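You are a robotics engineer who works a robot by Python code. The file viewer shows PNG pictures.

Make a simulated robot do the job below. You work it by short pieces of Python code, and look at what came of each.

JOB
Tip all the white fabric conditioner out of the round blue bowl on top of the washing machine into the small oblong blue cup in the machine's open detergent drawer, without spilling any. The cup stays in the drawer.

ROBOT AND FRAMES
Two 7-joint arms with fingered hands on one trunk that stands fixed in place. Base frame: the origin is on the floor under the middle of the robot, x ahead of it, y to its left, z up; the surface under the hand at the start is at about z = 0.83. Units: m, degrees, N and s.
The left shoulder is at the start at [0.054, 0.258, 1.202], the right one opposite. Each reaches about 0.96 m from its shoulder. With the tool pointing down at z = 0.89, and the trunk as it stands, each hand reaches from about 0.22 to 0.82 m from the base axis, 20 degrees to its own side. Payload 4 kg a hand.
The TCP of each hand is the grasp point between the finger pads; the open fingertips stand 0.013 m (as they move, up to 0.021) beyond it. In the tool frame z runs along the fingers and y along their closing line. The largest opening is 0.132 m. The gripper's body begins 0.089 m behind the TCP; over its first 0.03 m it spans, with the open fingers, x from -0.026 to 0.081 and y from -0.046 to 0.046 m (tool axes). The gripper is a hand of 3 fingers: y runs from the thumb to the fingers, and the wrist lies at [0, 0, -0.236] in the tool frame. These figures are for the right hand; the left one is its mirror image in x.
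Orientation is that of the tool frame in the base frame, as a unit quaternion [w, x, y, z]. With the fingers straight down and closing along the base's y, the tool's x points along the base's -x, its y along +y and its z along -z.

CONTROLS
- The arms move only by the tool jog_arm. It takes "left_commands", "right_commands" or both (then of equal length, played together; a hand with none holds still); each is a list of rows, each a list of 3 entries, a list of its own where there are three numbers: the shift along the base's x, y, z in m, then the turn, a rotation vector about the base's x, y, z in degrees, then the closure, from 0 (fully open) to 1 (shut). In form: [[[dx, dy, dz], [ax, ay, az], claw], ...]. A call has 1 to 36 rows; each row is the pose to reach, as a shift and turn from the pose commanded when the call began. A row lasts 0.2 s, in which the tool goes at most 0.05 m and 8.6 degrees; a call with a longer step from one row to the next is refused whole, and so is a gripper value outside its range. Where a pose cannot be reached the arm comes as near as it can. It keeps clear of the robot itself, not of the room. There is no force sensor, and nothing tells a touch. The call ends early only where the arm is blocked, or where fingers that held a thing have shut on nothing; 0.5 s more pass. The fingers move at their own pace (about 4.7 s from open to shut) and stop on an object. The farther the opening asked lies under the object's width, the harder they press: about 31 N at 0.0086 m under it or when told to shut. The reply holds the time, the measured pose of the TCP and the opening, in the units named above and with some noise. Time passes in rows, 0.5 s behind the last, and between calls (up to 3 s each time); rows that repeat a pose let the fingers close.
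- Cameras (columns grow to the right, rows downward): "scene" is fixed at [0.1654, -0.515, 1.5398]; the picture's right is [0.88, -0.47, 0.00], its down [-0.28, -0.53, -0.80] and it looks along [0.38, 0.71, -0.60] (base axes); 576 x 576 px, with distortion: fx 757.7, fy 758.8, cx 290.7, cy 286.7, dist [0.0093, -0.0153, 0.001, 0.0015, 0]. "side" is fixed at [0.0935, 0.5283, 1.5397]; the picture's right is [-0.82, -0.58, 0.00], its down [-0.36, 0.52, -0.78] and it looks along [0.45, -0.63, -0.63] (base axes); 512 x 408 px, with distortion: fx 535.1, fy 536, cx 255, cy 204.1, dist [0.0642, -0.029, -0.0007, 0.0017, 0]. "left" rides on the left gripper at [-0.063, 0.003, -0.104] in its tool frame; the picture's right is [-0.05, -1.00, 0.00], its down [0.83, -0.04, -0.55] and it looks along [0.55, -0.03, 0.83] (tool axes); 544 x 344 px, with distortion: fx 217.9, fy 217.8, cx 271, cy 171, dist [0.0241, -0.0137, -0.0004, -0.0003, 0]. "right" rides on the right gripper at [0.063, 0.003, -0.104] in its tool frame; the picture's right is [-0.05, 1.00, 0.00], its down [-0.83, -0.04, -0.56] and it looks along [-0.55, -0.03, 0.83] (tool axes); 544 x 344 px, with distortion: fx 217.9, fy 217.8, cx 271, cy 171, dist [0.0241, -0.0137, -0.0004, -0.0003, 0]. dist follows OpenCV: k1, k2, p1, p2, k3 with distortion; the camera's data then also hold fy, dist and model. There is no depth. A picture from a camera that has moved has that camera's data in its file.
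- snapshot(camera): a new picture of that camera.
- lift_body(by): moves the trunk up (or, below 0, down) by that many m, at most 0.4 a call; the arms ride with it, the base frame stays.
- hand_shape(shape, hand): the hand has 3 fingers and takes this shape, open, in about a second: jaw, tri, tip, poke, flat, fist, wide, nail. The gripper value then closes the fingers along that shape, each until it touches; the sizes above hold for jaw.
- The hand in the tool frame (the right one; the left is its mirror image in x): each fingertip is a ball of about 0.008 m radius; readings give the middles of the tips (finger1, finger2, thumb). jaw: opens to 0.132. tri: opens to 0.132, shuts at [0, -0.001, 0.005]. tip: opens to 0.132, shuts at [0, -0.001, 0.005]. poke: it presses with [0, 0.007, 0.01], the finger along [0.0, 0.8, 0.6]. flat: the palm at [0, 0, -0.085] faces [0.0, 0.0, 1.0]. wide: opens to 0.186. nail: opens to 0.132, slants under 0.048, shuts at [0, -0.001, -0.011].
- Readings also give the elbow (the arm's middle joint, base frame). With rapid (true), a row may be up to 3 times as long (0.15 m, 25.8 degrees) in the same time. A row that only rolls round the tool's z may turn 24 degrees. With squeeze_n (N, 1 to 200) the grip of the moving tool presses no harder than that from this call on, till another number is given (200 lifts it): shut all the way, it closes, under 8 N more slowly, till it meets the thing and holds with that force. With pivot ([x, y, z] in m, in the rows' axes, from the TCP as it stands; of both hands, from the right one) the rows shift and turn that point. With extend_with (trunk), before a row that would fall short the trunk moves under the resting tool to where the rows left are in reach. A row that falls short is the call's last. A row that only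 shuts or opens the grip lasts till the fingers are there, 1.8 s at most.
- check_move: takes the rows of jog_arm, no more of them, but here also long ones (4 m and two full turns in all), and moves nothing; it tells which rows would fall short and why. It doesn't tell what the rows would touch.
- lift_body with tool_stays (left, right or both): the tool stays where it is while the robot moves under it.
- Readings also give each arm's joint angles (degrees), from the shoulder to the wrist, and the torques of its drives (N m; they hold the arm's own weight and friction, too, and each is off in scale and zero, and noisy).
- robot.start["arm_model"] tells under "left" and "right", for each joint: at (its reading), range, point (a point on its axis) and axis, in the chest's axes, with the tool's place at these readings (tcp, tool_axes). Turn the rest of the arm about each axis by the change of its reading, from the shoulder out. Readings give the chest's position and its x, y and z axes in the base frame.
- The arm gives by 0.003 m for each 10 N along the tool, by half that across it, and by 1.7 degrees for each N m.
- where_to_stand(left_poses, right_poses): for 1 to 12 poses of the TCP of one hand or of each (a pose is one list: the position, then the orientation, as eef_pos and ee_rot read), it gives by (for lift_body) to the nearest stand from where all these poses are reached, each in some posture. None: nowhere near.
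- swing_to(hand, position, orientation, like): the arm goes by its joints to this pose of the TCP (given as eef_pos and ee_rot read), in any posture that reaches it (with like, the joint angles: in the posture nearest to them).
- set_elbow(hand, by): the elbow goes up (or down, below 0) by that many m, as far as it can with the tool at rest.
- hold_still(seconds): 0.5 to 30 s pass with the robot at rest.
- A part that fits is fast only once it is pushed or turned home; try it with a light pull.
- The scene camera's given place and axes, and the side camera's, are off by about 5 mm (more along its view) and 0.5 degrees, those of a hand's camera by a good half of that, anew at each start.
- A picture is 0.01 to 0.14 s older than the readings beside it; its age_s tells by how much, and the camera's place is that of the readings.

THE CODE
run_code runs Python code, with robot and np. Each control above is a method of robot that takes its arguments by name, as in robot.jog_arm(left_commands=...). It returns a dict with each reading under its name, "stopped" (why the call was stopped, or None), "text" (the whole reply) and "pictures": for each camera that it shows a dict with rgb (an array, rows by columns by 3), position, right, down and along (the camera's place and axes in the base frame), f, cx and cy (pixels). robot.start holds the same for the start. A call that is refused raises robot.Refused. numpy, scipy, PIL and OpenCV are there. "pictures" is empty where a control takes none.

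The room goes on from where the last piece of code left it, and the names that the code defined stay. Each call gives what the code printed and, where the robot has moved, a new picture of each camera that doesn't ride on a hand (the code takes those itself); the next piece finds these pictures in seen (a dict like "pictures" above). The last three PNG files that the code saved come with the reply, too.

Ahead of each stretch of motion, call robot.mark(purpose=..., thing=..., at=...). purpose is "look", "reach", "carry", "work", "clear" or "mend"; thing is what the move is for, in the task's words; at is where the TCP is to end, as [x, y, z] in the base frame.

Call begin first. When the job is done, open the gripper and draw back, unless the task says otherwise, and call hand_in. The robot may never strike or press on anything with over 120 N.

Request:
begin()

```text
The code runs in /workdir/runs/start0.
clock: 0.0
left_eef_pos: [0.5788, 0.3552, 1.1717]
left_ee_rot: [-0.001, 0.0, 1.0, 0.0]
left_finger_gap: 0.1321
left_shape: jaw
left_fingertips: [[-0.0118, 0.074, 0.0049], [0.0124, 0.0741, 0.0045], [-0.0002, -0.0752, 0.0041]]
left_joint angles: [107.0, 55.4, -71.3, 97.2, 99.2, -115.3, 134.7]
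left_joint torques: [18.99, -1.51, 11.12, 0.57, -0.91, 0.14, 0.12]
left_elbow: [0.2666, 0.5203, 1.248]
right_eef_pos: [0.5908, -0.1614, 1.1576]
right_ee_rot: [-0.001, 0.001, 1.0, -0.001]
right_finger_gap: 0.1319
right_shape: jaw
right_fingertips: [[0.012, 0.0741, 0.0051], [-0.0115, 0.0736, 0.0046], [0.0, -0.0749, 0.0032]]
right_joint angles: [101.4, 33.5, -66.2, 95.5, 95.9, -115.3, -25.9]
right_joint torques: [14.15, -0.5, 8.21, 0.31, -0.73, -0.06, 0.06]
right_elbow: [0.3506, -0.4193, 1.2342]
trunk travel left (down, up): [-0.234, 0.227]
chest position: [0.0204, -0.0004, 1.206]
chest axes: [[0.9905, 0.0001, -0.1373], [-0.0002, 1.0, -0.0007], [0.1373, 0.0007, 0.9905]]
at 0 s; pictures: scene, side
```

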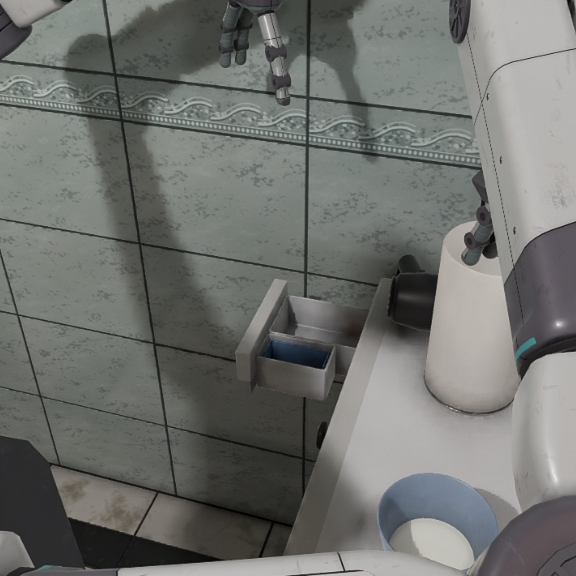

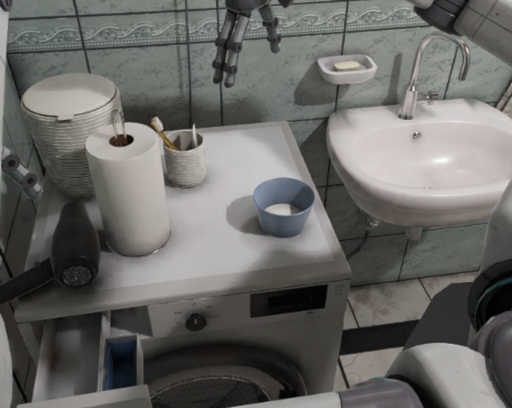

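```python
import cv2, json
from PIL import Image
print(robot.start.keys())
print(json.dumps(robot.start['arm_model'],default=lambda o: np.asarray(o).tolist()))
P={}
for c in ['scene','side','left','right']:
    r=robot.snapshot(camera=c)
    P[c]=r['pictures'][c]
    print(c,{k:v for k,v in P[c].items() if k!='rgb'})
def save(p,name,box=None,s=2):
    im=Image.fromarray(np.asarray(p['rgb'] if isinstance(p,dict) else p).astype(np.uint8))
    if box: im=im.crop(box)
    im=im.resize((int(im.width*s),int(im.height*s)),Image.BICUBIC); im.save(name)
save(P['left'],'l.png');save(P['right'],'r.png');save(P['side'],'s.png')
```

```text
dict_keys(['stopped', 'text', 'clock', 'left_eef_pos', 'left_ee_rot', 'left_finger_gap', 'left_shape', 'left_fingertips', 'left_joint angles', 'left_joint torques', 'left_elbow', 'right_eef_pos', 'right_ee_rot', 'right_finger_gap', 'right_shape', 'right_fingertips', 'right_joint angles', 'right_joint torques', 'right_elbow', 'trunk travel left (down, up)', 'chest position', 'chest axes', 'pictures', 'arm_model'])
{"left": {"at": [107.03, 55.38, -71.27, 97.16, 99.25, -115.27, 134.74], "range": [[-66.0, 170.0], [-23.0, 147.0], [-147.0, 147.0], [2.0, 144.0], [-164.0, 164.0], [-115.0, 115.0], [-172.0, 172.0]], "point": [[0.0345, 0.1838, 0.0005], [0.0345, 0.2573, 0.0006], [0.0898, 0.3412, 0.0178], [0.2392, 0.5198, 0.075], [0.3274, 0.4676, 0.1435], [0.5186, 0.3526, 0.2797], [0.5264, 0.3526, 0.2253]], "axis": [[0.0001, -1.0, -0.0007], [-0.2971, -0.0007, 0.9549], [-0.5424, -0.8228, -0.1694], [0.5337, -0.1818, -0.8259], [-0.5761, 0.6367, -0.5125], [-0.6968, -0.7104, -0.0993], [-0.1404, -0.0006, 0.9901]], "slides": [false, false, false, false, false, false, false], "tcp": [0.5518, 0.3527, 0.0457], "tool_axes": [[-0.9901, 0.0, -0.1404], [-0.0001, 1.0, 0.0006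], [0.1404, 0.0006, -0.9901]]}, "right": {"at": [101.35, 33.47, -66.19, 95.54, 95.89, -115.29, -25.94], "range": [[-66.0, 170.0], [-23.0, 147.0], [-147.0, 147.0], [2.0, 144.0], [-164.0, 164.0], [-115.0, 115.0], [-172.0, 172.0]], "point": [[0.0346, -0.1855, 0.0002], [0.0346, -0.259, 0.0002], [0.1178, -0.3152, 0.0173], [0.3251, -0.4223, 0.0728], [0.3916, -0.3405, 0.1366], [0.5337, -0.1632, 0.2661], [0.5414, -0.1632, 0.2116]], "axis": [[0.0001, -1.0, -0.0007], [0.2012, 0.0007, -0.9795], [0.8172, -0.5515, 0.1675], [-0.4021, -0.3373, 0.8512], [0.3321, 0.8126, 0.4789], [0.89, -0.4381, 0.1262], [0.1406, 0.0005, -0.9901]], "slides": [false, false, false, false, false, false, false], "tcp": [0.5669, -0.1631, 0.0321], "tool_axes": [[-0.9901, 0.0008, -0.1406], [0.0007, 1.0, 0.0006], [0.1406, 0.0005, -0.9901]]}}
scene {'position': array([ 0.1654, -0.515 ,  1.5398]), 'right': array([ 0.882 , -0.4713,  0.    ]), 'down': array([-0.2822, -0.5281, -0.8009]), 'along': array([ 0.3775,  0.7064, -0.5988]), 'f': 757.7, 'cx': 290.7, 'cy': 286.7, 'fy': 758.8, 'dist': array([ 0.0093, -0.0153,  0.001 ,  0.0015,  0.    ]), 'model': 'radial', 'age_s': 0.041}
side {'position': array([0.0935, 0.5283, 1.5397]), 'right': array([-0.8166, -0.5772,  0.    ]), 'down': array([-0.3647,  0.5159, -0.7751]), 'along': array([ 0.4474, -0.6329, -0.6318]), 'f': 535.1, 'cx': 255.0, 'cy': 204.1, 'fy': 536.0, 'dist': array([ 0.0642, -0.029 , -0.0007,  0.0017,  0.    ]), 'model': 'radial', 'age_s': 0.041}
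left {'position': array([0.6398, 0.3578, 1.2762]), 'right': array([ 0.0525, -0.9986,  0.001 ]), 'down': array([-0.8299, -0.043 ,  0.5564]), 'along': array([-0.5555, -0.0301, -0.831 ]), 'f': 217.9, 'cx': 271.0, 'cy': 171.0, 'fy': 217.8, 'dist': array([ 0.0241, -0.0137, -0.0004, -0.0003,  0.    ]), 'model': 'radial', 'age_s': 0.035}
right {'position': array([ 0.5271, -0.1592,  1.2612]), 'right': array([ 5.170e-02,  9.986e-01, -7.000e-04]), 'down': array([ 0.8312, -0.0427,  0.5543]), 'along': array([ 0.5535, -0.0293, -0.8323]), 'f': 217.9, 'cx': 271.0, 'cy': 171.0, 'fy': 217.8, 'dist': array([ 0.0241, -0.0137, -0.0004, -0.0003,  0.    ]), 'model': 'radial', 'age_s': 0.054}
at 0 s; pictures: l.png, r.png, s.png
```

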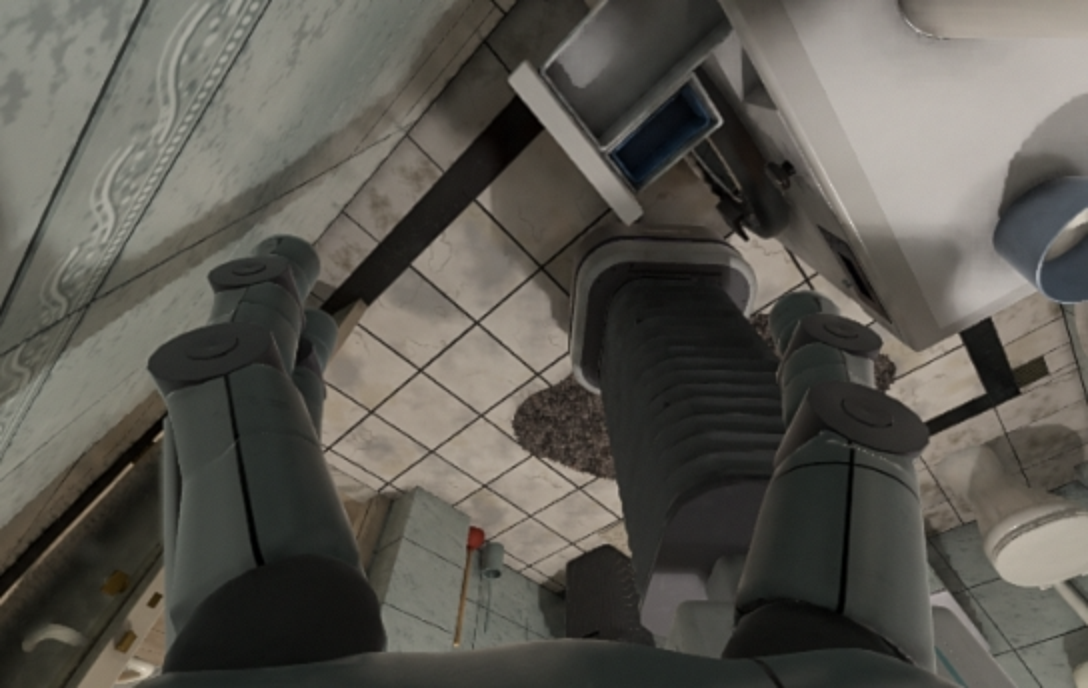

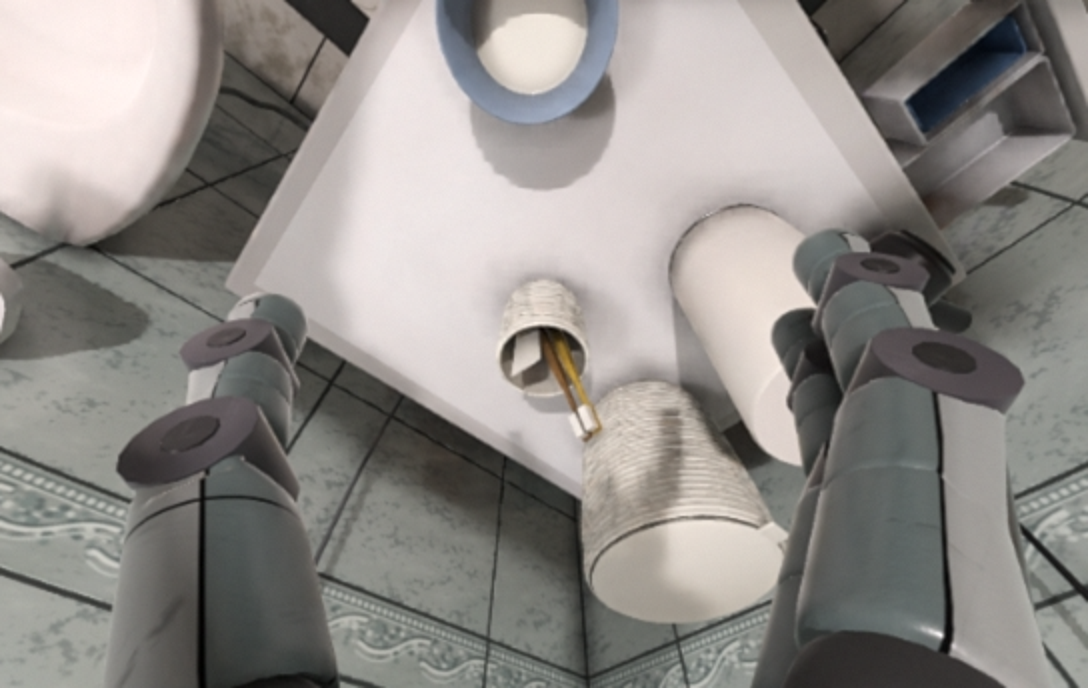

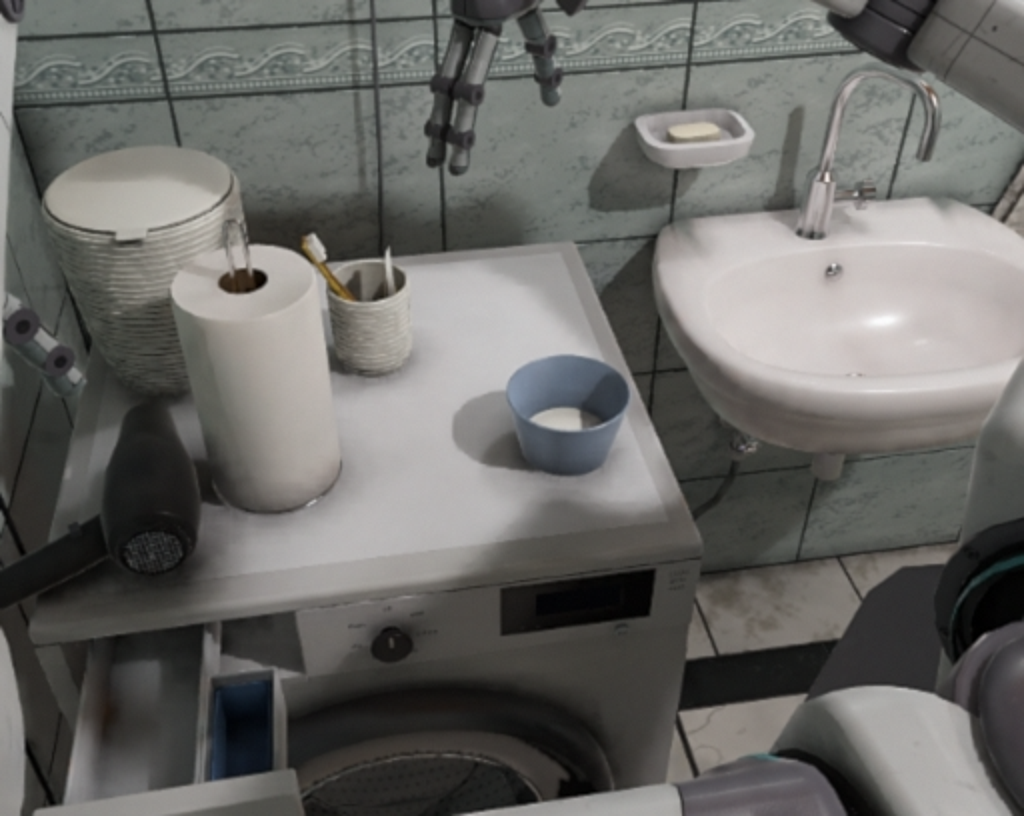

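```python
from PIL import ImageDraw
def zoom(p,name,box,s=8,step=10,gam=1.0,pts=None):
    a=np.asarray(p['rgb']).astype(float)/255
    a=(a**gam*255).astype(np.uint8)
    im=Image.fromarray(a).crop(box)
    im=im.resize((im.width*s,im.height*s),Image.BICUBIC)
    d=ImageDraw.Draw(im)
    for x in range((box[0]//step+1)*step,box[2],step):
        X=(x-box[0]+.5)*s; d.line([(X,0),(X,8)],fill='yellow'); d.text((X+2,8),str(x),fill='yellow')
    for y in range((box[1]//step+1)*step,box[3],step):
        Y=(y-box[1]+.5)*s; d.line([(0,Y),(8,Y)],fill='yellow'); d.text((10,Y-5),str(y),fill='yellow')
    if pts is not None:
        for u,v in pts:
            X=(u-box[0]+.5)*s;Y=(v-box[1]+.5)*s
            d.ellipse([X-1.5,Y-1.5,X+1.5,Y+1.5],fill='red')
    im.save(name)
def Kof(p): return np.array([[p['f'],0,p['cx']],[0,p['fy'],p['cy']],[0,0,1.]])
def Rof(p):
    M=np.array([p['right'],p['down'],p['along']],float)
    U,_,Vt=np.linalg.svd(M); return U@Vt
def ray(p,uv):
    n=cv2.undistortPoints(np.array([[uv]],float),Kof(p),np.array(p['dist'],float))[0,0]
    d=Rof(p).T@np.array([n[0],n[1],1]); return np.array(p['position'],float),d/np.linalg.norm(d)
def proj(p,X):
    X=np.atleast_2d(np.array(X,float)); c=(X-p['position'])@Rof(p).T
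    return cv2.projectPoints(c,np.zeros(3),np.zeros(3),Kof(p),np.array(p['dist'],float))[0][:,0]
def onz(p,uv,z):
    o,d=ray(p,uv); return o+d*(z-o[2])/d[2]
def tri(*obs):
    A=np.zeros((3,3));b=np.zeros(3);rs=[]
    for p,uv in obs:
        o,d=ray(p,uv);M=np.eye(3)-np.outer(d,d);A+=M;b+=M@o;rs.append((o,M))
    X=np.linalg.solve(A,b); return X,[round(float(np.linalg.norm(M@(X-o))),4) for o,M in rs]
np.set_printoptions(precision=4,suppress=True)
zoom(P['scene'],'a.png',(225,270,385,410),7,gam=.8)
zoom(P['side'],'b.png',(60,300,190,408),8,gam=.7)
zoom(P['left'],'c.png',(250,0,390,125),8,gam=.7)
```

```text
at 0 s; pictures: a.png, b.png, c.png
```

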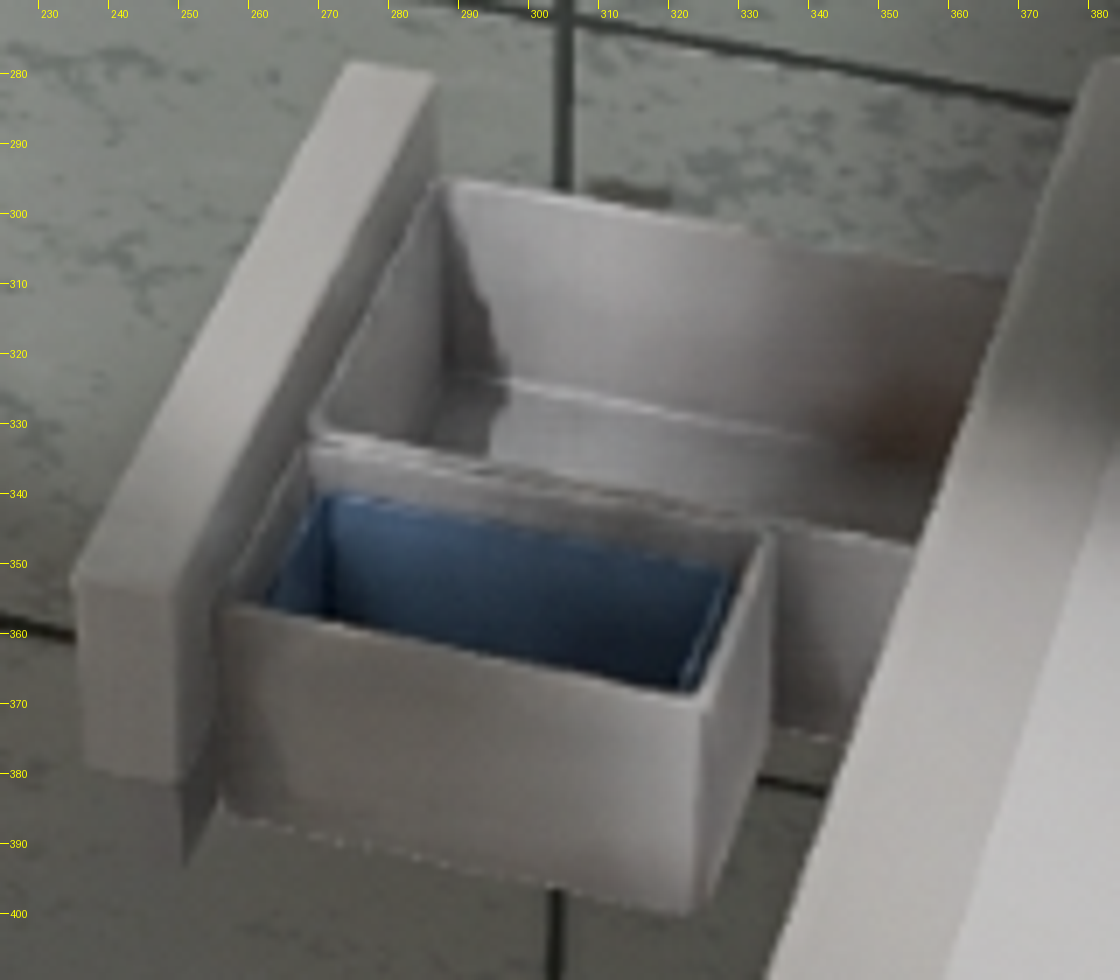

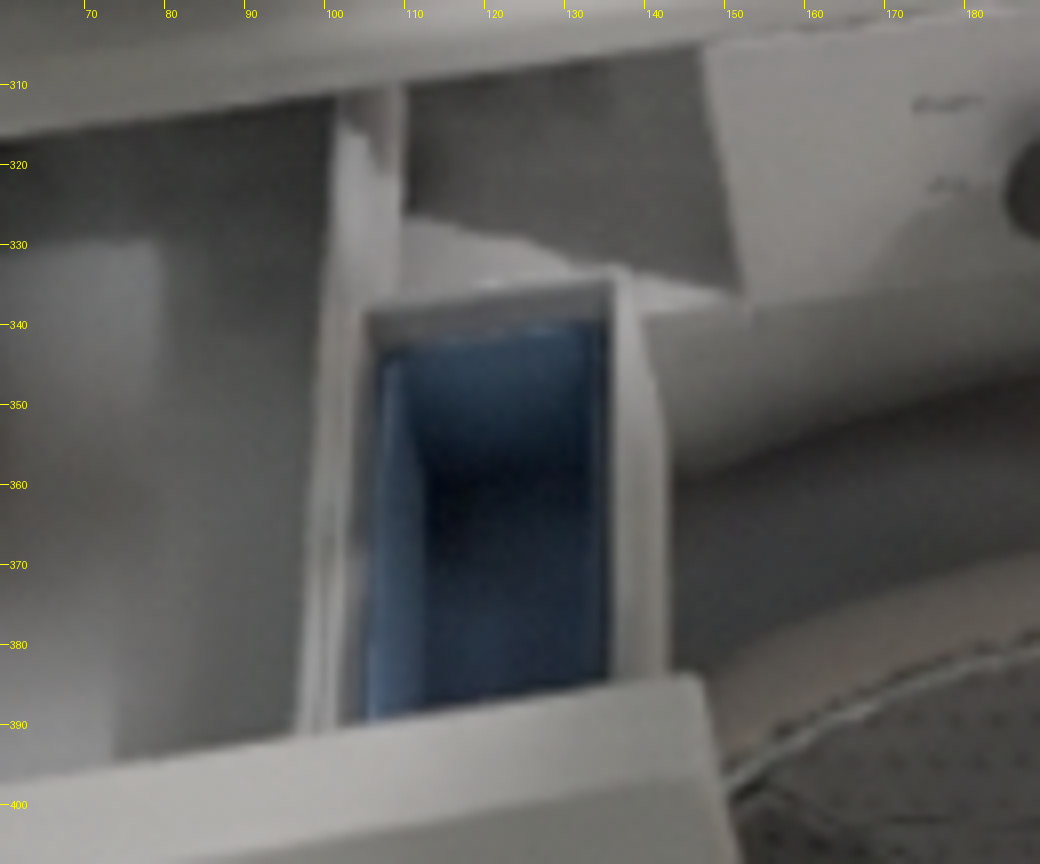

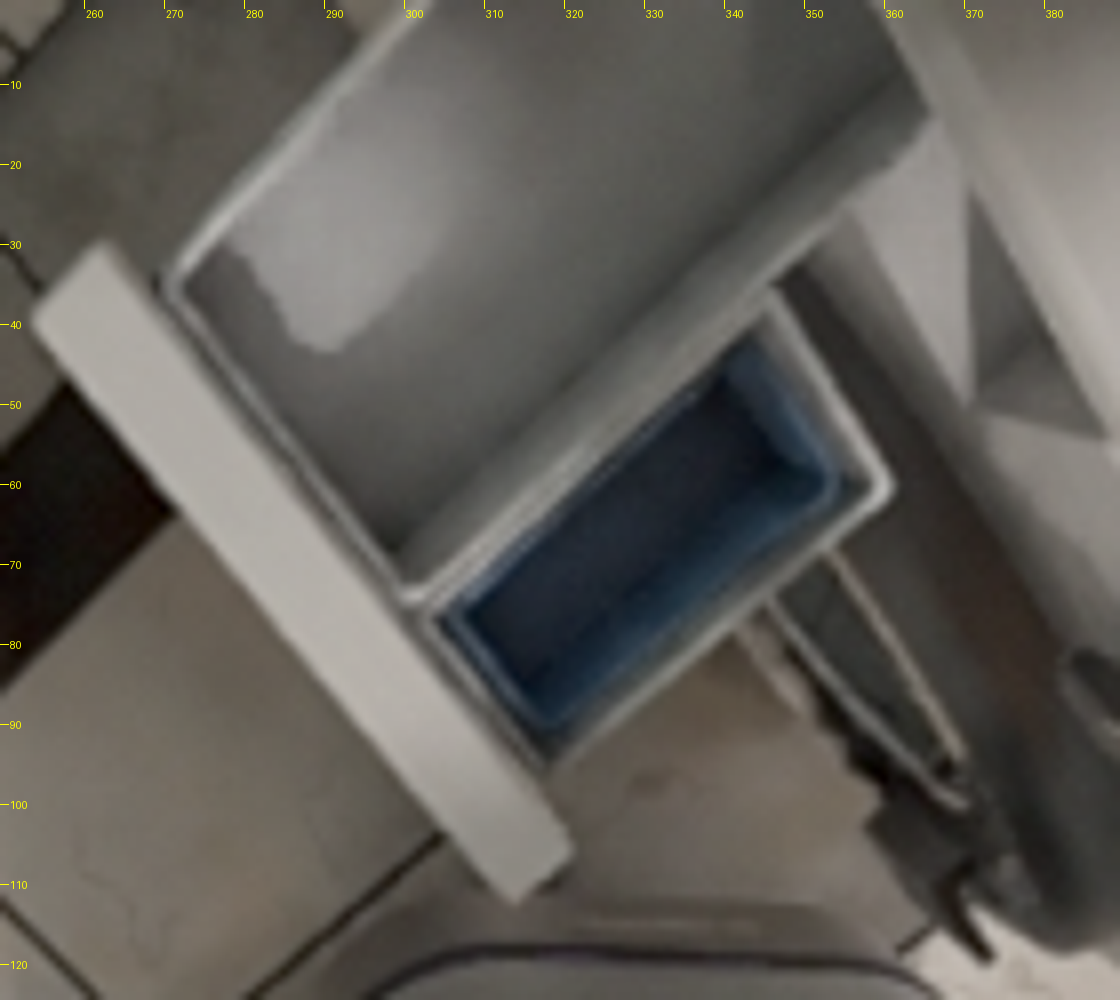

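```python
zoom(P['scene'],'a.png',(365,460,515,576),7,gam=.9)
zoom(P['side'],'b.png',(235,160,335,250),10,gam=.9)
zoom(P['right'],'c.png',(410,0,544,125),8,gam=.7)
```

```text
at 0 s; pictures: a.png, b.png, c.png
```

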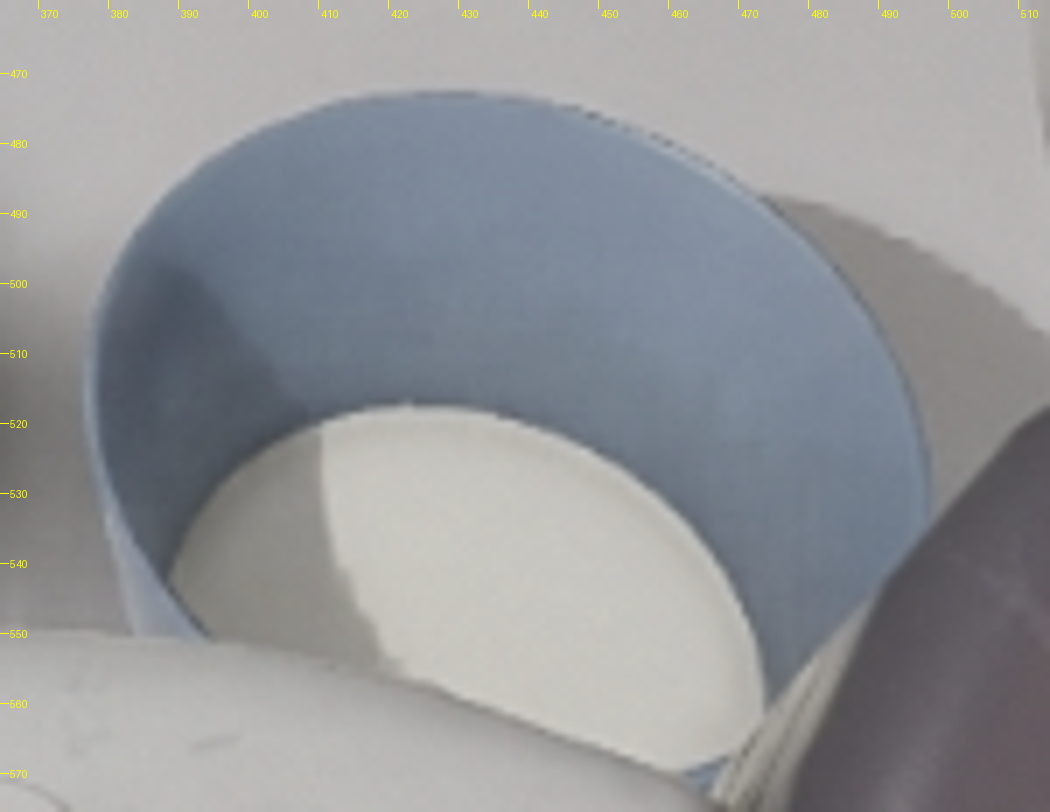

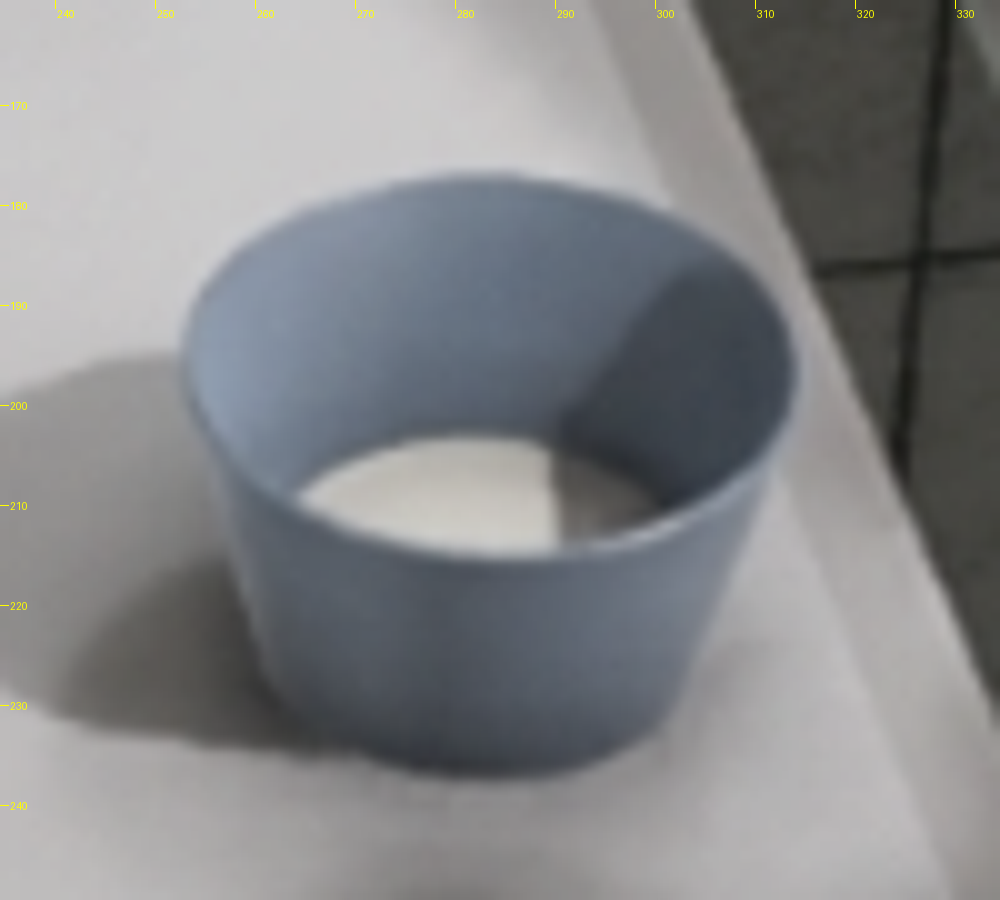

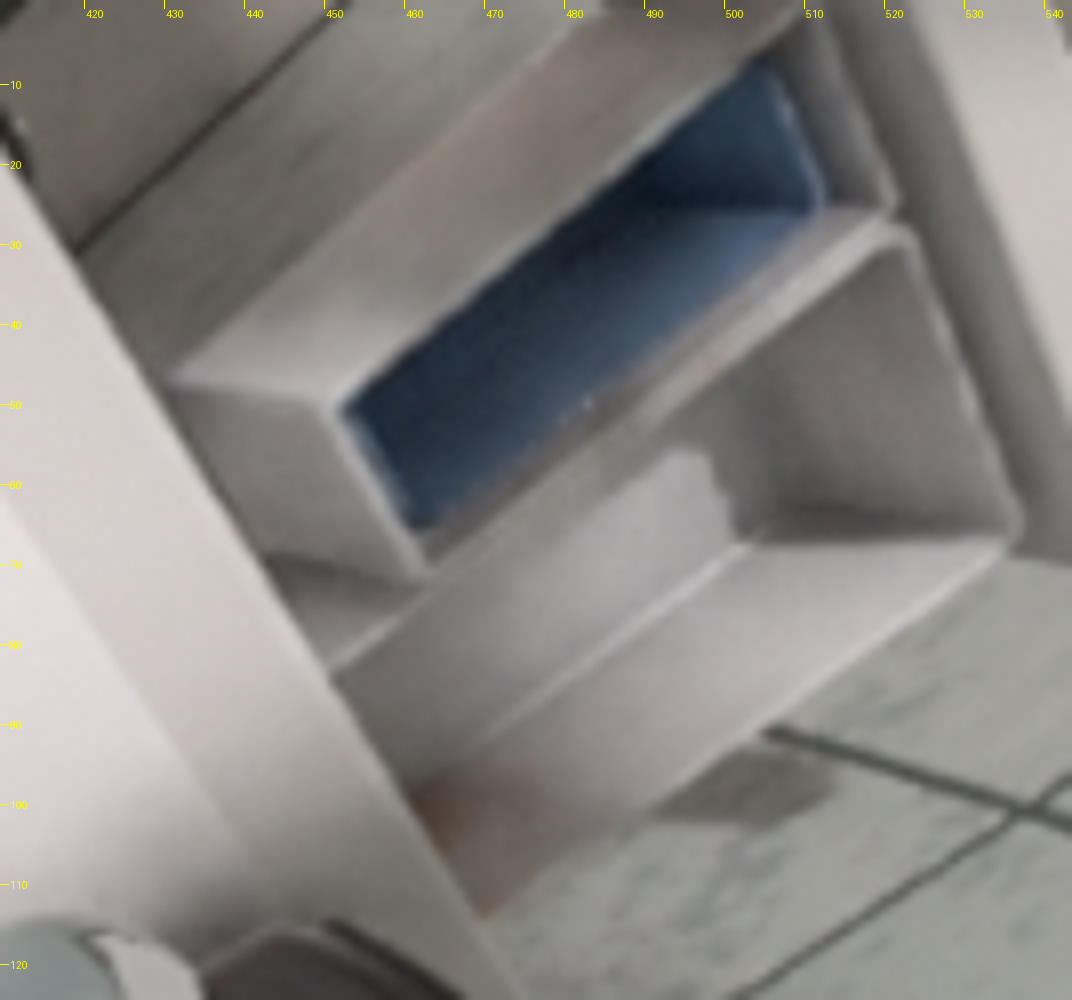

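```python
zoom(P['right'],'d.png',(200,0,330,100),8,gam=.9)
zoom(P['left'],'e.png',(470,60,544,170),8,gam=.7)
save(P['scene'],'f.png',s=2)
```

```text
at 0 s; pictures: d.png, e.png, f.png
```

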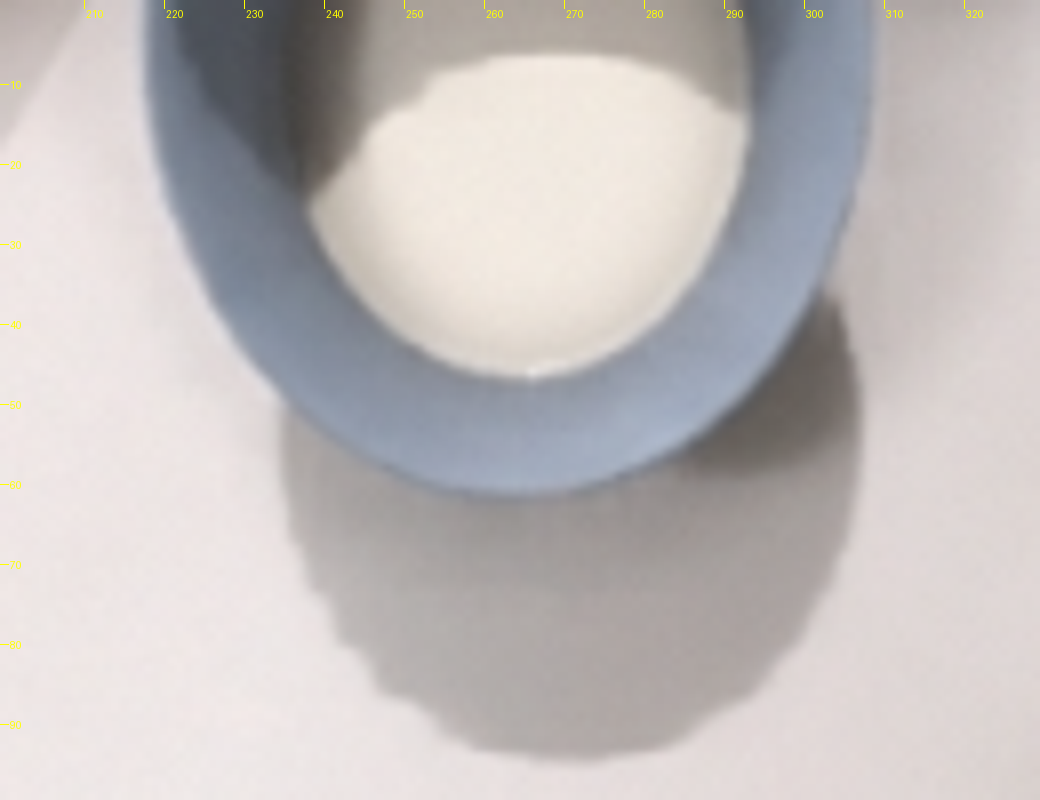

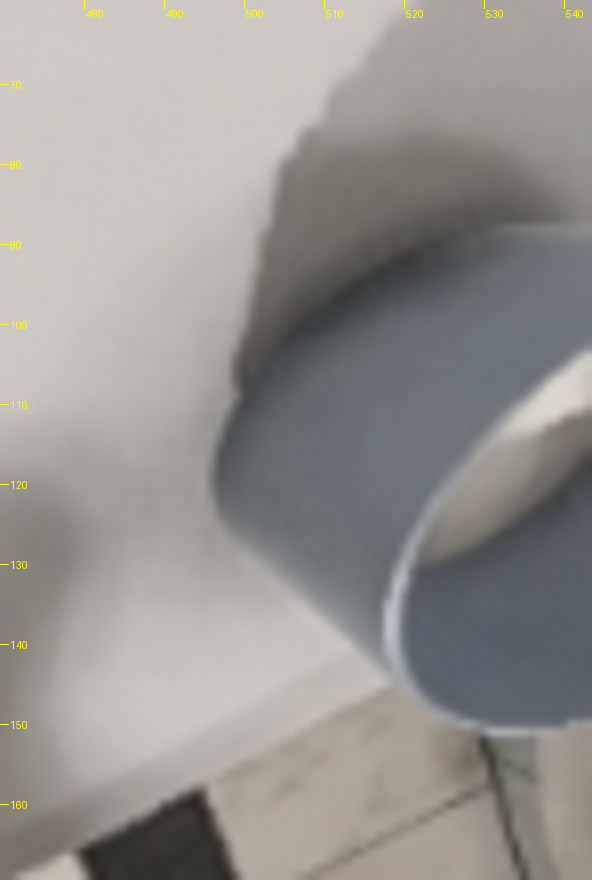

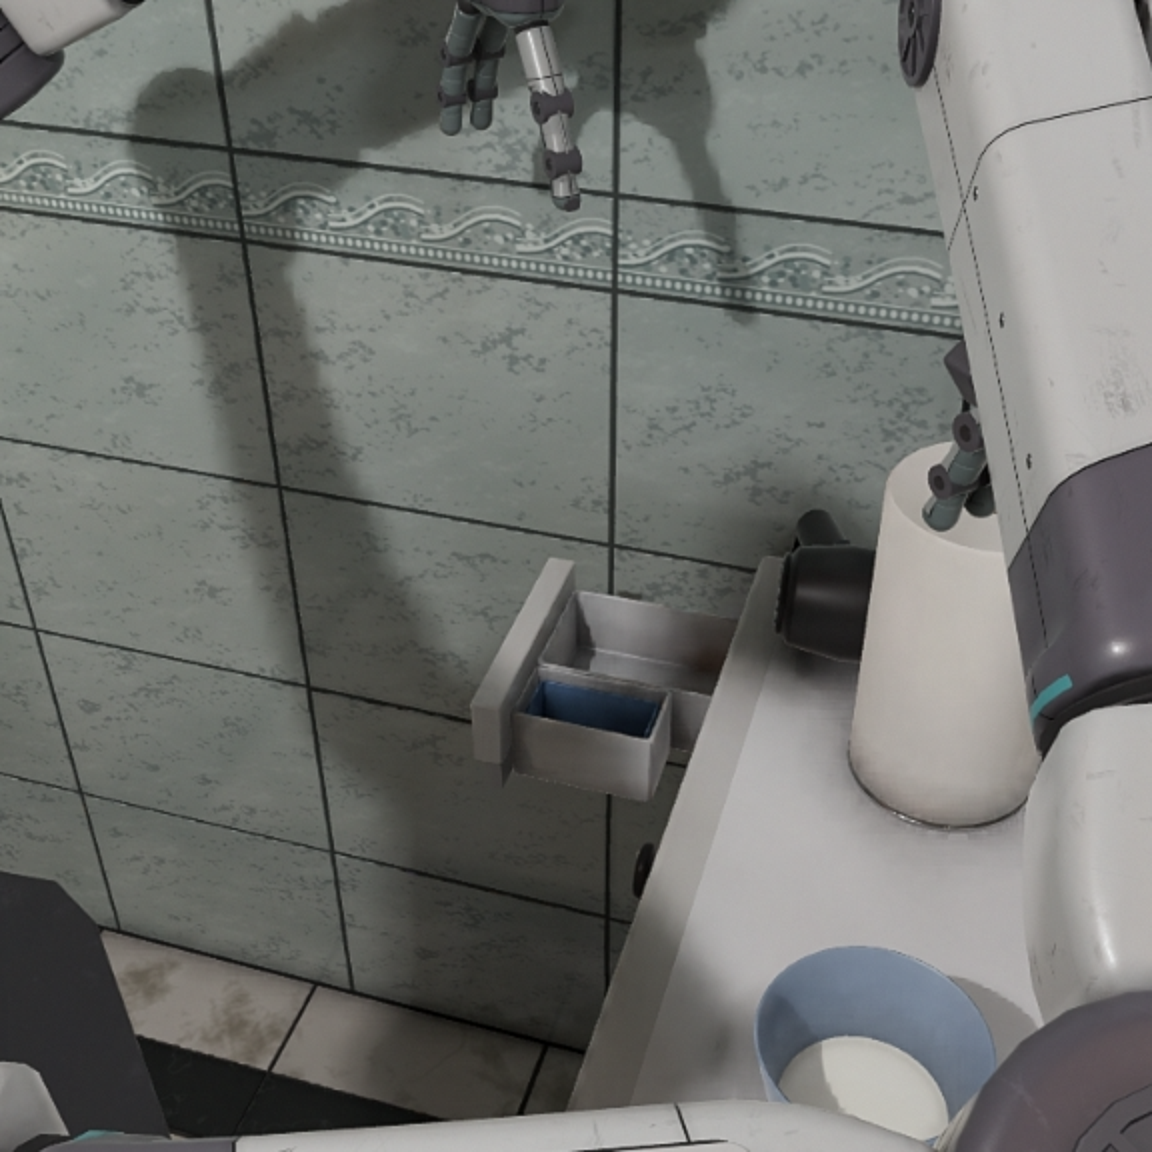

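```python
def Z(box,s): return lambda X,Y:(X/s+box[0]-.5,Y/s+box[1]-.5)
sc=Z((225,270),7);si=Z((60,300),8);le=Z((250,0),8);ri=Z((410,0),8)
pts={'A':dict(scene=sc(697,697),side=si(620,272),left=le(885,487),right=ri(335,405)),
'B':dict(scene=sc(770,530),side=si(362,308),left=le(768,292),right=ri(420,575)),
'C':dict(scene=sc(310,445),left=le(425,618),right=ri(890,210)),
'D':dict(scene=sc(220,602),left=le(553,768)),
'a':dict(side=si(595,322),left=le(835,485)),
'b':dict(scene=sc(727,572),side=si(392,355),left=le(745,335)),
'c':dict(scene=sc(325,492),left=le(457,615),right=ri(820,208)),
'F1':dict(scene=sc(348,63),left=le(32,320)),
'F2':dict(scene=sc(433,73),left=le(105,240)),
'F3':dict(scene=sc(75,578),left=le(515,903),side=si(722,775)),
'F4':dict(scene=sc(172,592),left=le(572,852),side=si(700,675)),
'G':dict(scene=sc(440,180),left=le(168,290),right=ri(1018,535)),
'Abot':dict(scene=sc(697,912),right=ri(170,378)),
}
for k,v in pts.items(): print(k,*tri(*[(P[c],uv) for c,uv in v.items()]))
from scipy.spatial.transform import Rotation as Rot
def q2R(q): return Rot.from_quat([q[1],q[2],q[3],q[0]])
def R2q(R):
    q=R.as_quat(); return [float(q[3]),float(q[0]),float(q[1]),float(q[2])]
def tips(r,h): return np.array(r[h+'_eef_pos'])+q2R(r[h+'_ee_rot']).apply(np.array(r[h+'_fingertips']))
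T=np.vstack([tips(robot.start,'left'),tips(robot.start,'right')])
print(proj(P['scene'],T),proj(P['side'],T))
zoom(P['scene'],'a.png',(205,20,315,120),8,pts=proj(P['scene'],T))
zoom(P['side'],'b.png',(195,10,305,100),8,pts=proj(P['side'],T))
zoom(P['scene'],'c.png',(440,210,520,290),8,pts=proj(P['scene'],T))
```

```text
A [0.5878 0.1765 0.7882] [0.0023, 0.001, 0.0011, 0.0033]
B [0.6273 0.2144 0.787 ] [0.0024, 0.0003, 0.001, 0.0031]
C [0.5525 0.2864 0.789 ] [0.0035, 0.0007, 0.0036]
D [0.5156 0.247  0.7869] [0.0012, 0.0012]
a [0.588  0.1864 0.7819] [0.0, 0.0]
b [0.6195 0.2151 0.7774] [0.0005, 0.0005, 0.0008]
c [0.5521 0.2772 0.7818] [0.0026, 0.0009, 0.0031]
F1 [0.6155 0.3877 0.8029] [0.0013, 0.0013]
F2 [0.6309 0.3718 0.8049] [0.0002, 0.0002]
F3 [0.4834 0.2539 0.8008] [0.0013, 0.0002, 0.0013]
F4 [0.4996 0.241  0.8016] [0.001, 0.0011, 0.0008]
G [0.6219 0.3565 0.7894] [0.0033, 0.0008, 0.0026]
Abot [0.5841 0.1681 0.7354] [0.0027, 0.0027]
[[240.3404  55.8063]
 [224.3319  58.4239]
 [282.7902  94.3686]
 [470.0612 251.2091]
 [490.793  244.336 ]
 [605.7042 340.347 ]] [[-110.4221  263.4481]
 [ -97.0063  273.8562]
 [  30.9514  189.1768]
 [ 229.1478   81.2653]
 [ 217.7026   76.9865]
 [ 275.133    46.6695]]
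at 0 s; pictures: a.png, b.png, c.png
```

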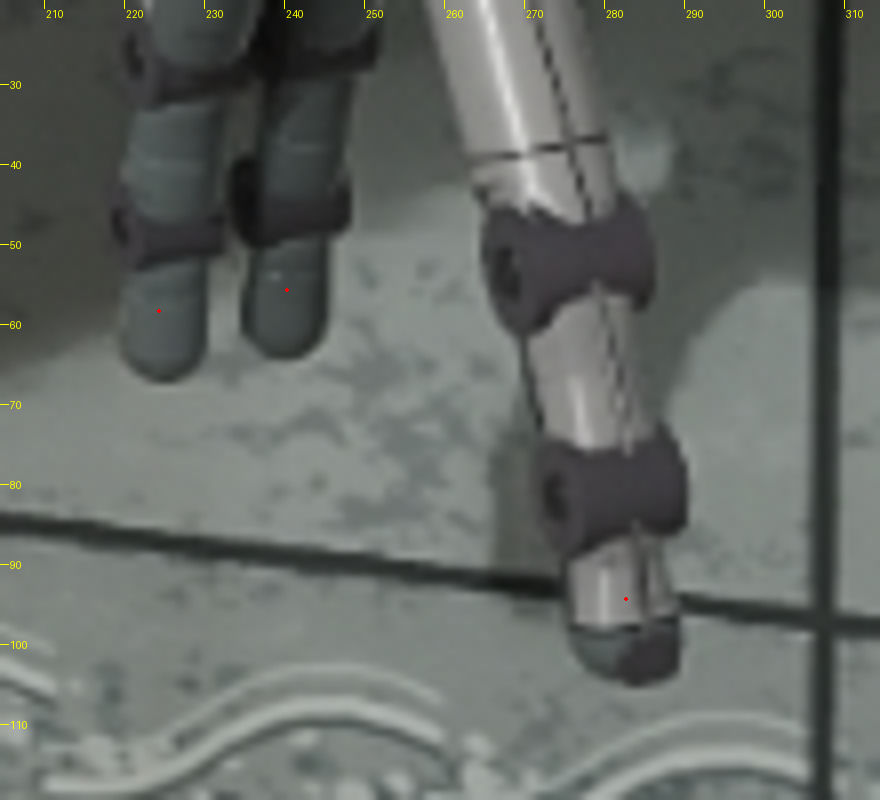

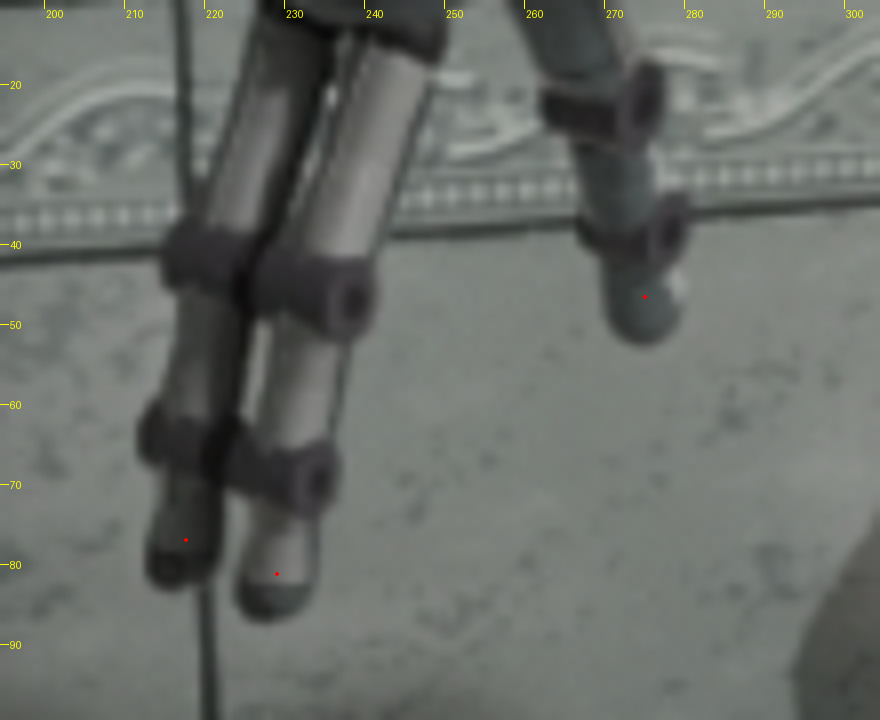

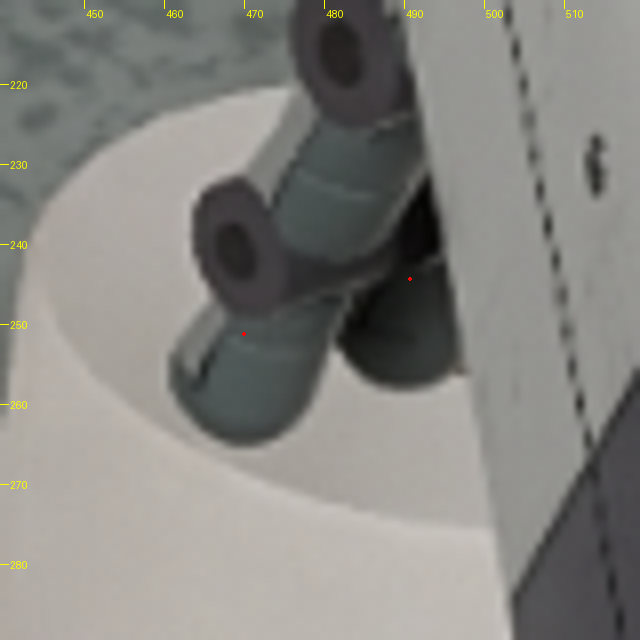

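```python
from scipy.optimize import least_squares
a_=Z((205,20),8);b_=Z((195,10),8);c_=Z((440,210),8)
known=[('scene',T[0],a_(284,317)),('scene',T[1],a_(164,340)),('scene',T[2],a_(626,630)),
('scene',T[3],c_(242,373)),('scene',T[4],c_(405,318)),
('side',T[3],b_(275,581)),('side',T[4],b_(183,551)),('side',T[5],b_(643,308))]
s2=Z((365,460),7);i2=Z((235,160),10);r2=Z((200,0),8);l2=Z((470,60),8)
rim=[('scene',s2(*x)) for x in [(85,390),(100,300),(150,215),(250,135),(350,98),(450,90),(560,104),(660,138),(770,200),(860,295),(915,400),(934,490),(105,505)]]+\
[('side',i2(*x)) for x in [(181,360),(200,297),(260,237),(370,188),(490,172),(600,187),(700,228),(775,300),(799,375),(770,455),(690,520),(600,552),(500,562),(400,552),(300,517),(220,450)]]+\
[('right',r2(*x)) for x in [(142,30),(150,150),(190,285),(280,402),(400,476),(520,497),(650,472),(745,400),(820,290),(865,150),(876,30)]]+\
[('left',l2(*x)) for x in [(384,630),(400,550),(440,480),(500,412),(395,690),(450,728),(520,737)]]
liq=[('scene',s2(*x)) for x in [(172,572),(220,485),(320,422),(420,404),(520,420),(620,462),(700,535),(750,620),(764,690)]]+\
[('side',i2(*x)) for x in [(300,495),(370,452),(470,435),(550,446)]]+[('right',r2(*x)) for x in [(308,210),(360,300),(440,358),(530,378),(620,355),(700,270),(745,160),(750,60)]]
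base=[('side',i2(*x)) for x in [(275,708),(330,748),(400,771),(490,780),(580,768),(650,735)]]+[('left',l2(*x)) for x in [(213,480),(238,400),(300,320),(400,252),(220,515)]]
cams=['scene','side','left','right'];keys=list(pts)
def adj(p,d):
    q=dict(p);Rr=Rot.from_rotvec(d[3:]);M=Rof(p)
    q['position']=np.array(p['position'])+d[:3]
    q['right'],q['down'],q['along']=Rr.apply(M);return q
def circ(p,uv,c,r):
    X=onz(p,uv,c[2]);v=X-c;Y=c+v/np.linalg.norm(v)*r
    t=np.cross([0,0,1],v);t/=np.linalg.norm(t);a,b=proj(p,[Y,Y+t*.001]);tt=(b-a)/np.linalg.norm(b-a)
    e=np.array(uv)-a;return tt[0]*e[1]-tt[1]*e[0]
def res(x):
    C={c:adj(P[c],x[6*i:6*i+6]) for i,c in enumerate(cams)};R=[]
    for i,c in enumerate(cams):
        k=1 if i<2 else .6
        R+=list(x[6*i:6*i+3]/(.004*k))+list(x[6*i+3:6*i+6]/(np.radians(.35)*k))
    for c,X,uv in known:R+=list((proj(C[c],X)[0]-uv)/1.0)
    for j,k in enumerate(keys):
        for c,uv in pts[k].items():R+=list((proj(C[c],x[32+3*j:35+3*j])[0]-uv)/.8)
    cx,cy,zr,rr,zl,rl,zb,rb=x[24:32]
    for L,z,r in[(rim,zr,rr),(liq,zl,rl),(base,zb,rb)]:
        for c,uv in L:R.append(circ(C[c],uv,np.array([cx,cy,z]),r)/.8)
    return np.array(R)
x0=np.r_[np.zeros(24),[.52,-.17,.9,.06,.85,.045,.83,.04],np.concatenate([tri(*[(P[c],uv) for c,uv in pts[k].items()])[0] for k in keys])]
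s=least_squares(res,x0,x_scale=.01);x=s.x
print(np.sqrt(np.mean(s.fun**2)));print(x[:24].reshape(4,6));print(x[24:32])
W={k:x[32+3*j:35+3*j] for j,k in enumerate(keys)}
for k in W:print(k,W[k])
D={c:x[6*i:6*i+6] for i,c in enumerate(cams)}
C={c:adj(P[c],D[c]) for c in cams}
# machine top corners, other things
print('top FR',tri((C['side'],(351,270)),(C['left'],(460,173))))
print('top BR',tri((C['side'],(286,120.5)),(C['right'],(113,143))))
print('top FL',tri((C['side'],(15,313)),(C['scene'],(381,278.5)),(C['right'],(483,137))))
print('roll top',tri((C['side'],(121,140)),(C['scene'],(487,248))))
```

```text
0.4260848632577413
[[ 0.0027  0.0006  0.0035  0.001   0.0005  0.0023]
 [ 0.0031 -0.0003  0.0009  0.001  -0.0013 -0.0049]
 [ 0.0004 -0.0001  0.0026 -0.0021  0.     -0.0034]
 [ 0.0036  0.0016 -0.002   0.     -0.0032  0.0021]]
[ 0.5173 -0.1676  0.9006  0.06    0.8453  0.0443  0.8315  0.0451]
A [0.5889 0.1761 0.7924]
B [0.6282 0.2137 0.7915]
C [0.5539 0.2859 0.7927]
D [0.5154 0.2475 0.7926]
a [0.588  0.1861 0.7867]
b [0.619  0.215  0.7835]
c [0.5536 0.2767 0.7855]
F1 [0.6154 0.3869 0.8092]
F2 [0.6307 0.3712 0.8111]
F3 [0.4837 0.2543 0.8063]
F4 [0.5001 0.2414 0.8069]
G [0.6229 0.3556 0.793 ]
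Abot [0.5876 0.1715 0.7349]
top FR (array([ 0.3488, -0.1394,  0.8191]), [0.0006, 0.0006])
top BR (array([ 0.7273, -0.5099,  0.831 ]), [0.0009, 0.0009])
top FL (array([0.7537, 0.2802, 0.833 ]), [0.0036, 0.0023, 0.0014])
roll top (array([0.7184, 0.0293, 1.0519]), [0.0037, 0.0037])
at 0 s; pictures: none, as the robot has not moved
```

```python
for z in (0.8,0.85,0.9):
    print(z,[onz(C['side'],uv,z)[:2] for uv in [(333,114),(328,140),(345,170),(375,190),(420,198),(480,196)]])
    print('  ',[onz(C['right'],uv,z)[:2] for uv in [(40,122),(75,100),(100,60),(110,20)]])
AM=robot.start['arm_model']['right']
def fk(q,r=robot.start):
    Rr=np.eye(3);t=np.zeros(3);ps=[]
    for i in range(7):
        p=np.array(AM['point'][i]);a=np.array(AM['axis'][i]);a=a/np.linalg.norm(a)
        ps.append(Rr@p+t)
        Ri=Rot.from_rotvec(a*np.radians(q[i]-AM['at'][i])).as_matrix()
        t=Rr@(p-Ri@p)+t;Rr=Rr@Ri
    Cx=np.array(r['chest axes']).T;c0=np.array(r['chest position'])
    return Cx@(Rr@np.array(AM['tcp'])+t)+c0,Rot.from_matrix(Cx@Rr@np.array(AM['tool_axes']).T),np.array(ps)@Cx.T+c0
q0=np.array(AM['at']);p,R_,ps=fk(q0);print(p,R2q(R_),ps)
lo,hi=np.array(AM['range']).T
def ik(p,R,qs,w=.0005):
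    def f(q):
        pp,RR,_=fk(q);return np.r_[(pp-p)*10,(RR*R.inv()).as_rotvec()*2,(q-qs)*w]
    s=least_squares(f,np.clip(qs,lo+1,hi-1),bounds=(lo,hi));return s.x,np.linalg.norm(s.fun[:6])
def side_R(head,pitch):
    h,f=np.radians([head,pitch]);z=np.array([np.cos(h)*np.cos(f),np.sin(h)*np.cos(f),-np.sin(f)])
    y=np.array([np.sin(h),-np.cos(h),0]);return Rot.from_matrix(np.c_[np.cross(y,z),y,z])
# held volume against tilt
g=np.mgrid[-.06:.06:.0006,-.06:.06:.0006,.003:.0695:.0005].reshape(3,-1).T
ins=g[np.hypot(g[:,0],g[:,1])<.0415+(.058-.0415)*g[:,2]/.0695];dv=.0006*.0006*.0005*1e6
print('vol',(ins[:,2]<.0145).sum()*dv)
for t in range(46,80,3):
    a=np.radians(t);hz=-(ins[:,0]-.058)*np.sin(a)+(ins[:,2]-.0695)*np.cos(a);print(t,round((hz<0).sum()*dv,1),end='; ')
```

```text
0.8 [array([ 0.6667, -0.6581]), array([ 0.6137, -0.5346]), array([ 0.5166, -0.4419]), array([ 0.4253, -0.4112]), array([ 0.3322, -0.4408]), array([ 0.228 , -0.5217])]
   [array([ 0.6847, -0.6711]), array([ 0.6422, -0.5683]), array([ 0.5721, -0.481 ]), array([ 0.5124, -0.434 ])]
0.85 [array([ 0.6282, -0.578 ]), array([ 0.5787, -0.4628]), array([ 0.4883, -0.3764]), array([ 0.4031, -0.3478]), array([ 0.3163, -0.3754]), array([ 0.2191, -0.4508])]
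   [array([ 0.6679, -0.6152]), array([ 0.63  , -0.5236]), array([ 0.5675, -0.4458]), array([ 0.5144, -0.4039])]
0.9 [array([ 0.5897, -0.4979]), array([ 0.5438, -0.3911]), array([ 0.4599, -0.311 ]), array([ 0.3809, -0.2844]), array([ 0.3004, -0.31  ]), array([ 0.2102, -0.38  ])]
   [array([ 0.6511, -0.5593]), array([ 0.6179, -0.4789]), array([ 0.563 , -0.4106]), array([ 0.5164, -0.3738])]
[ 0.5864 -0.1634  1.1601] [0.0016618927437473847, 0.0002945644157237824, 0.9999985711402324, -9.519352397563097e-05] [[ 0.0547 -0.1859  1.2016]
 [ 0.0548 -0.2594  1.2016]
 [ 0.1395 -0.3156  1.2072]
 [ 0.3525 -0.4226  1.2338]
 [ 0.4271 -0.3408  1.2878]
 [ 0.5856 -0.1634  1.3964]
 [ 0.5857 -0.1634  1.3414]]
vol 71.60543999999999
46 102.1; 49 84.2; 52 68.4; 55 54.6; 58 42.4; 61 31.7; 64 22.5; 67 14.7; 70 8.3; 73 3.3; 76 0.2; 79 0.0;
at 0 s; pictures: none, as the robot has not moved
```

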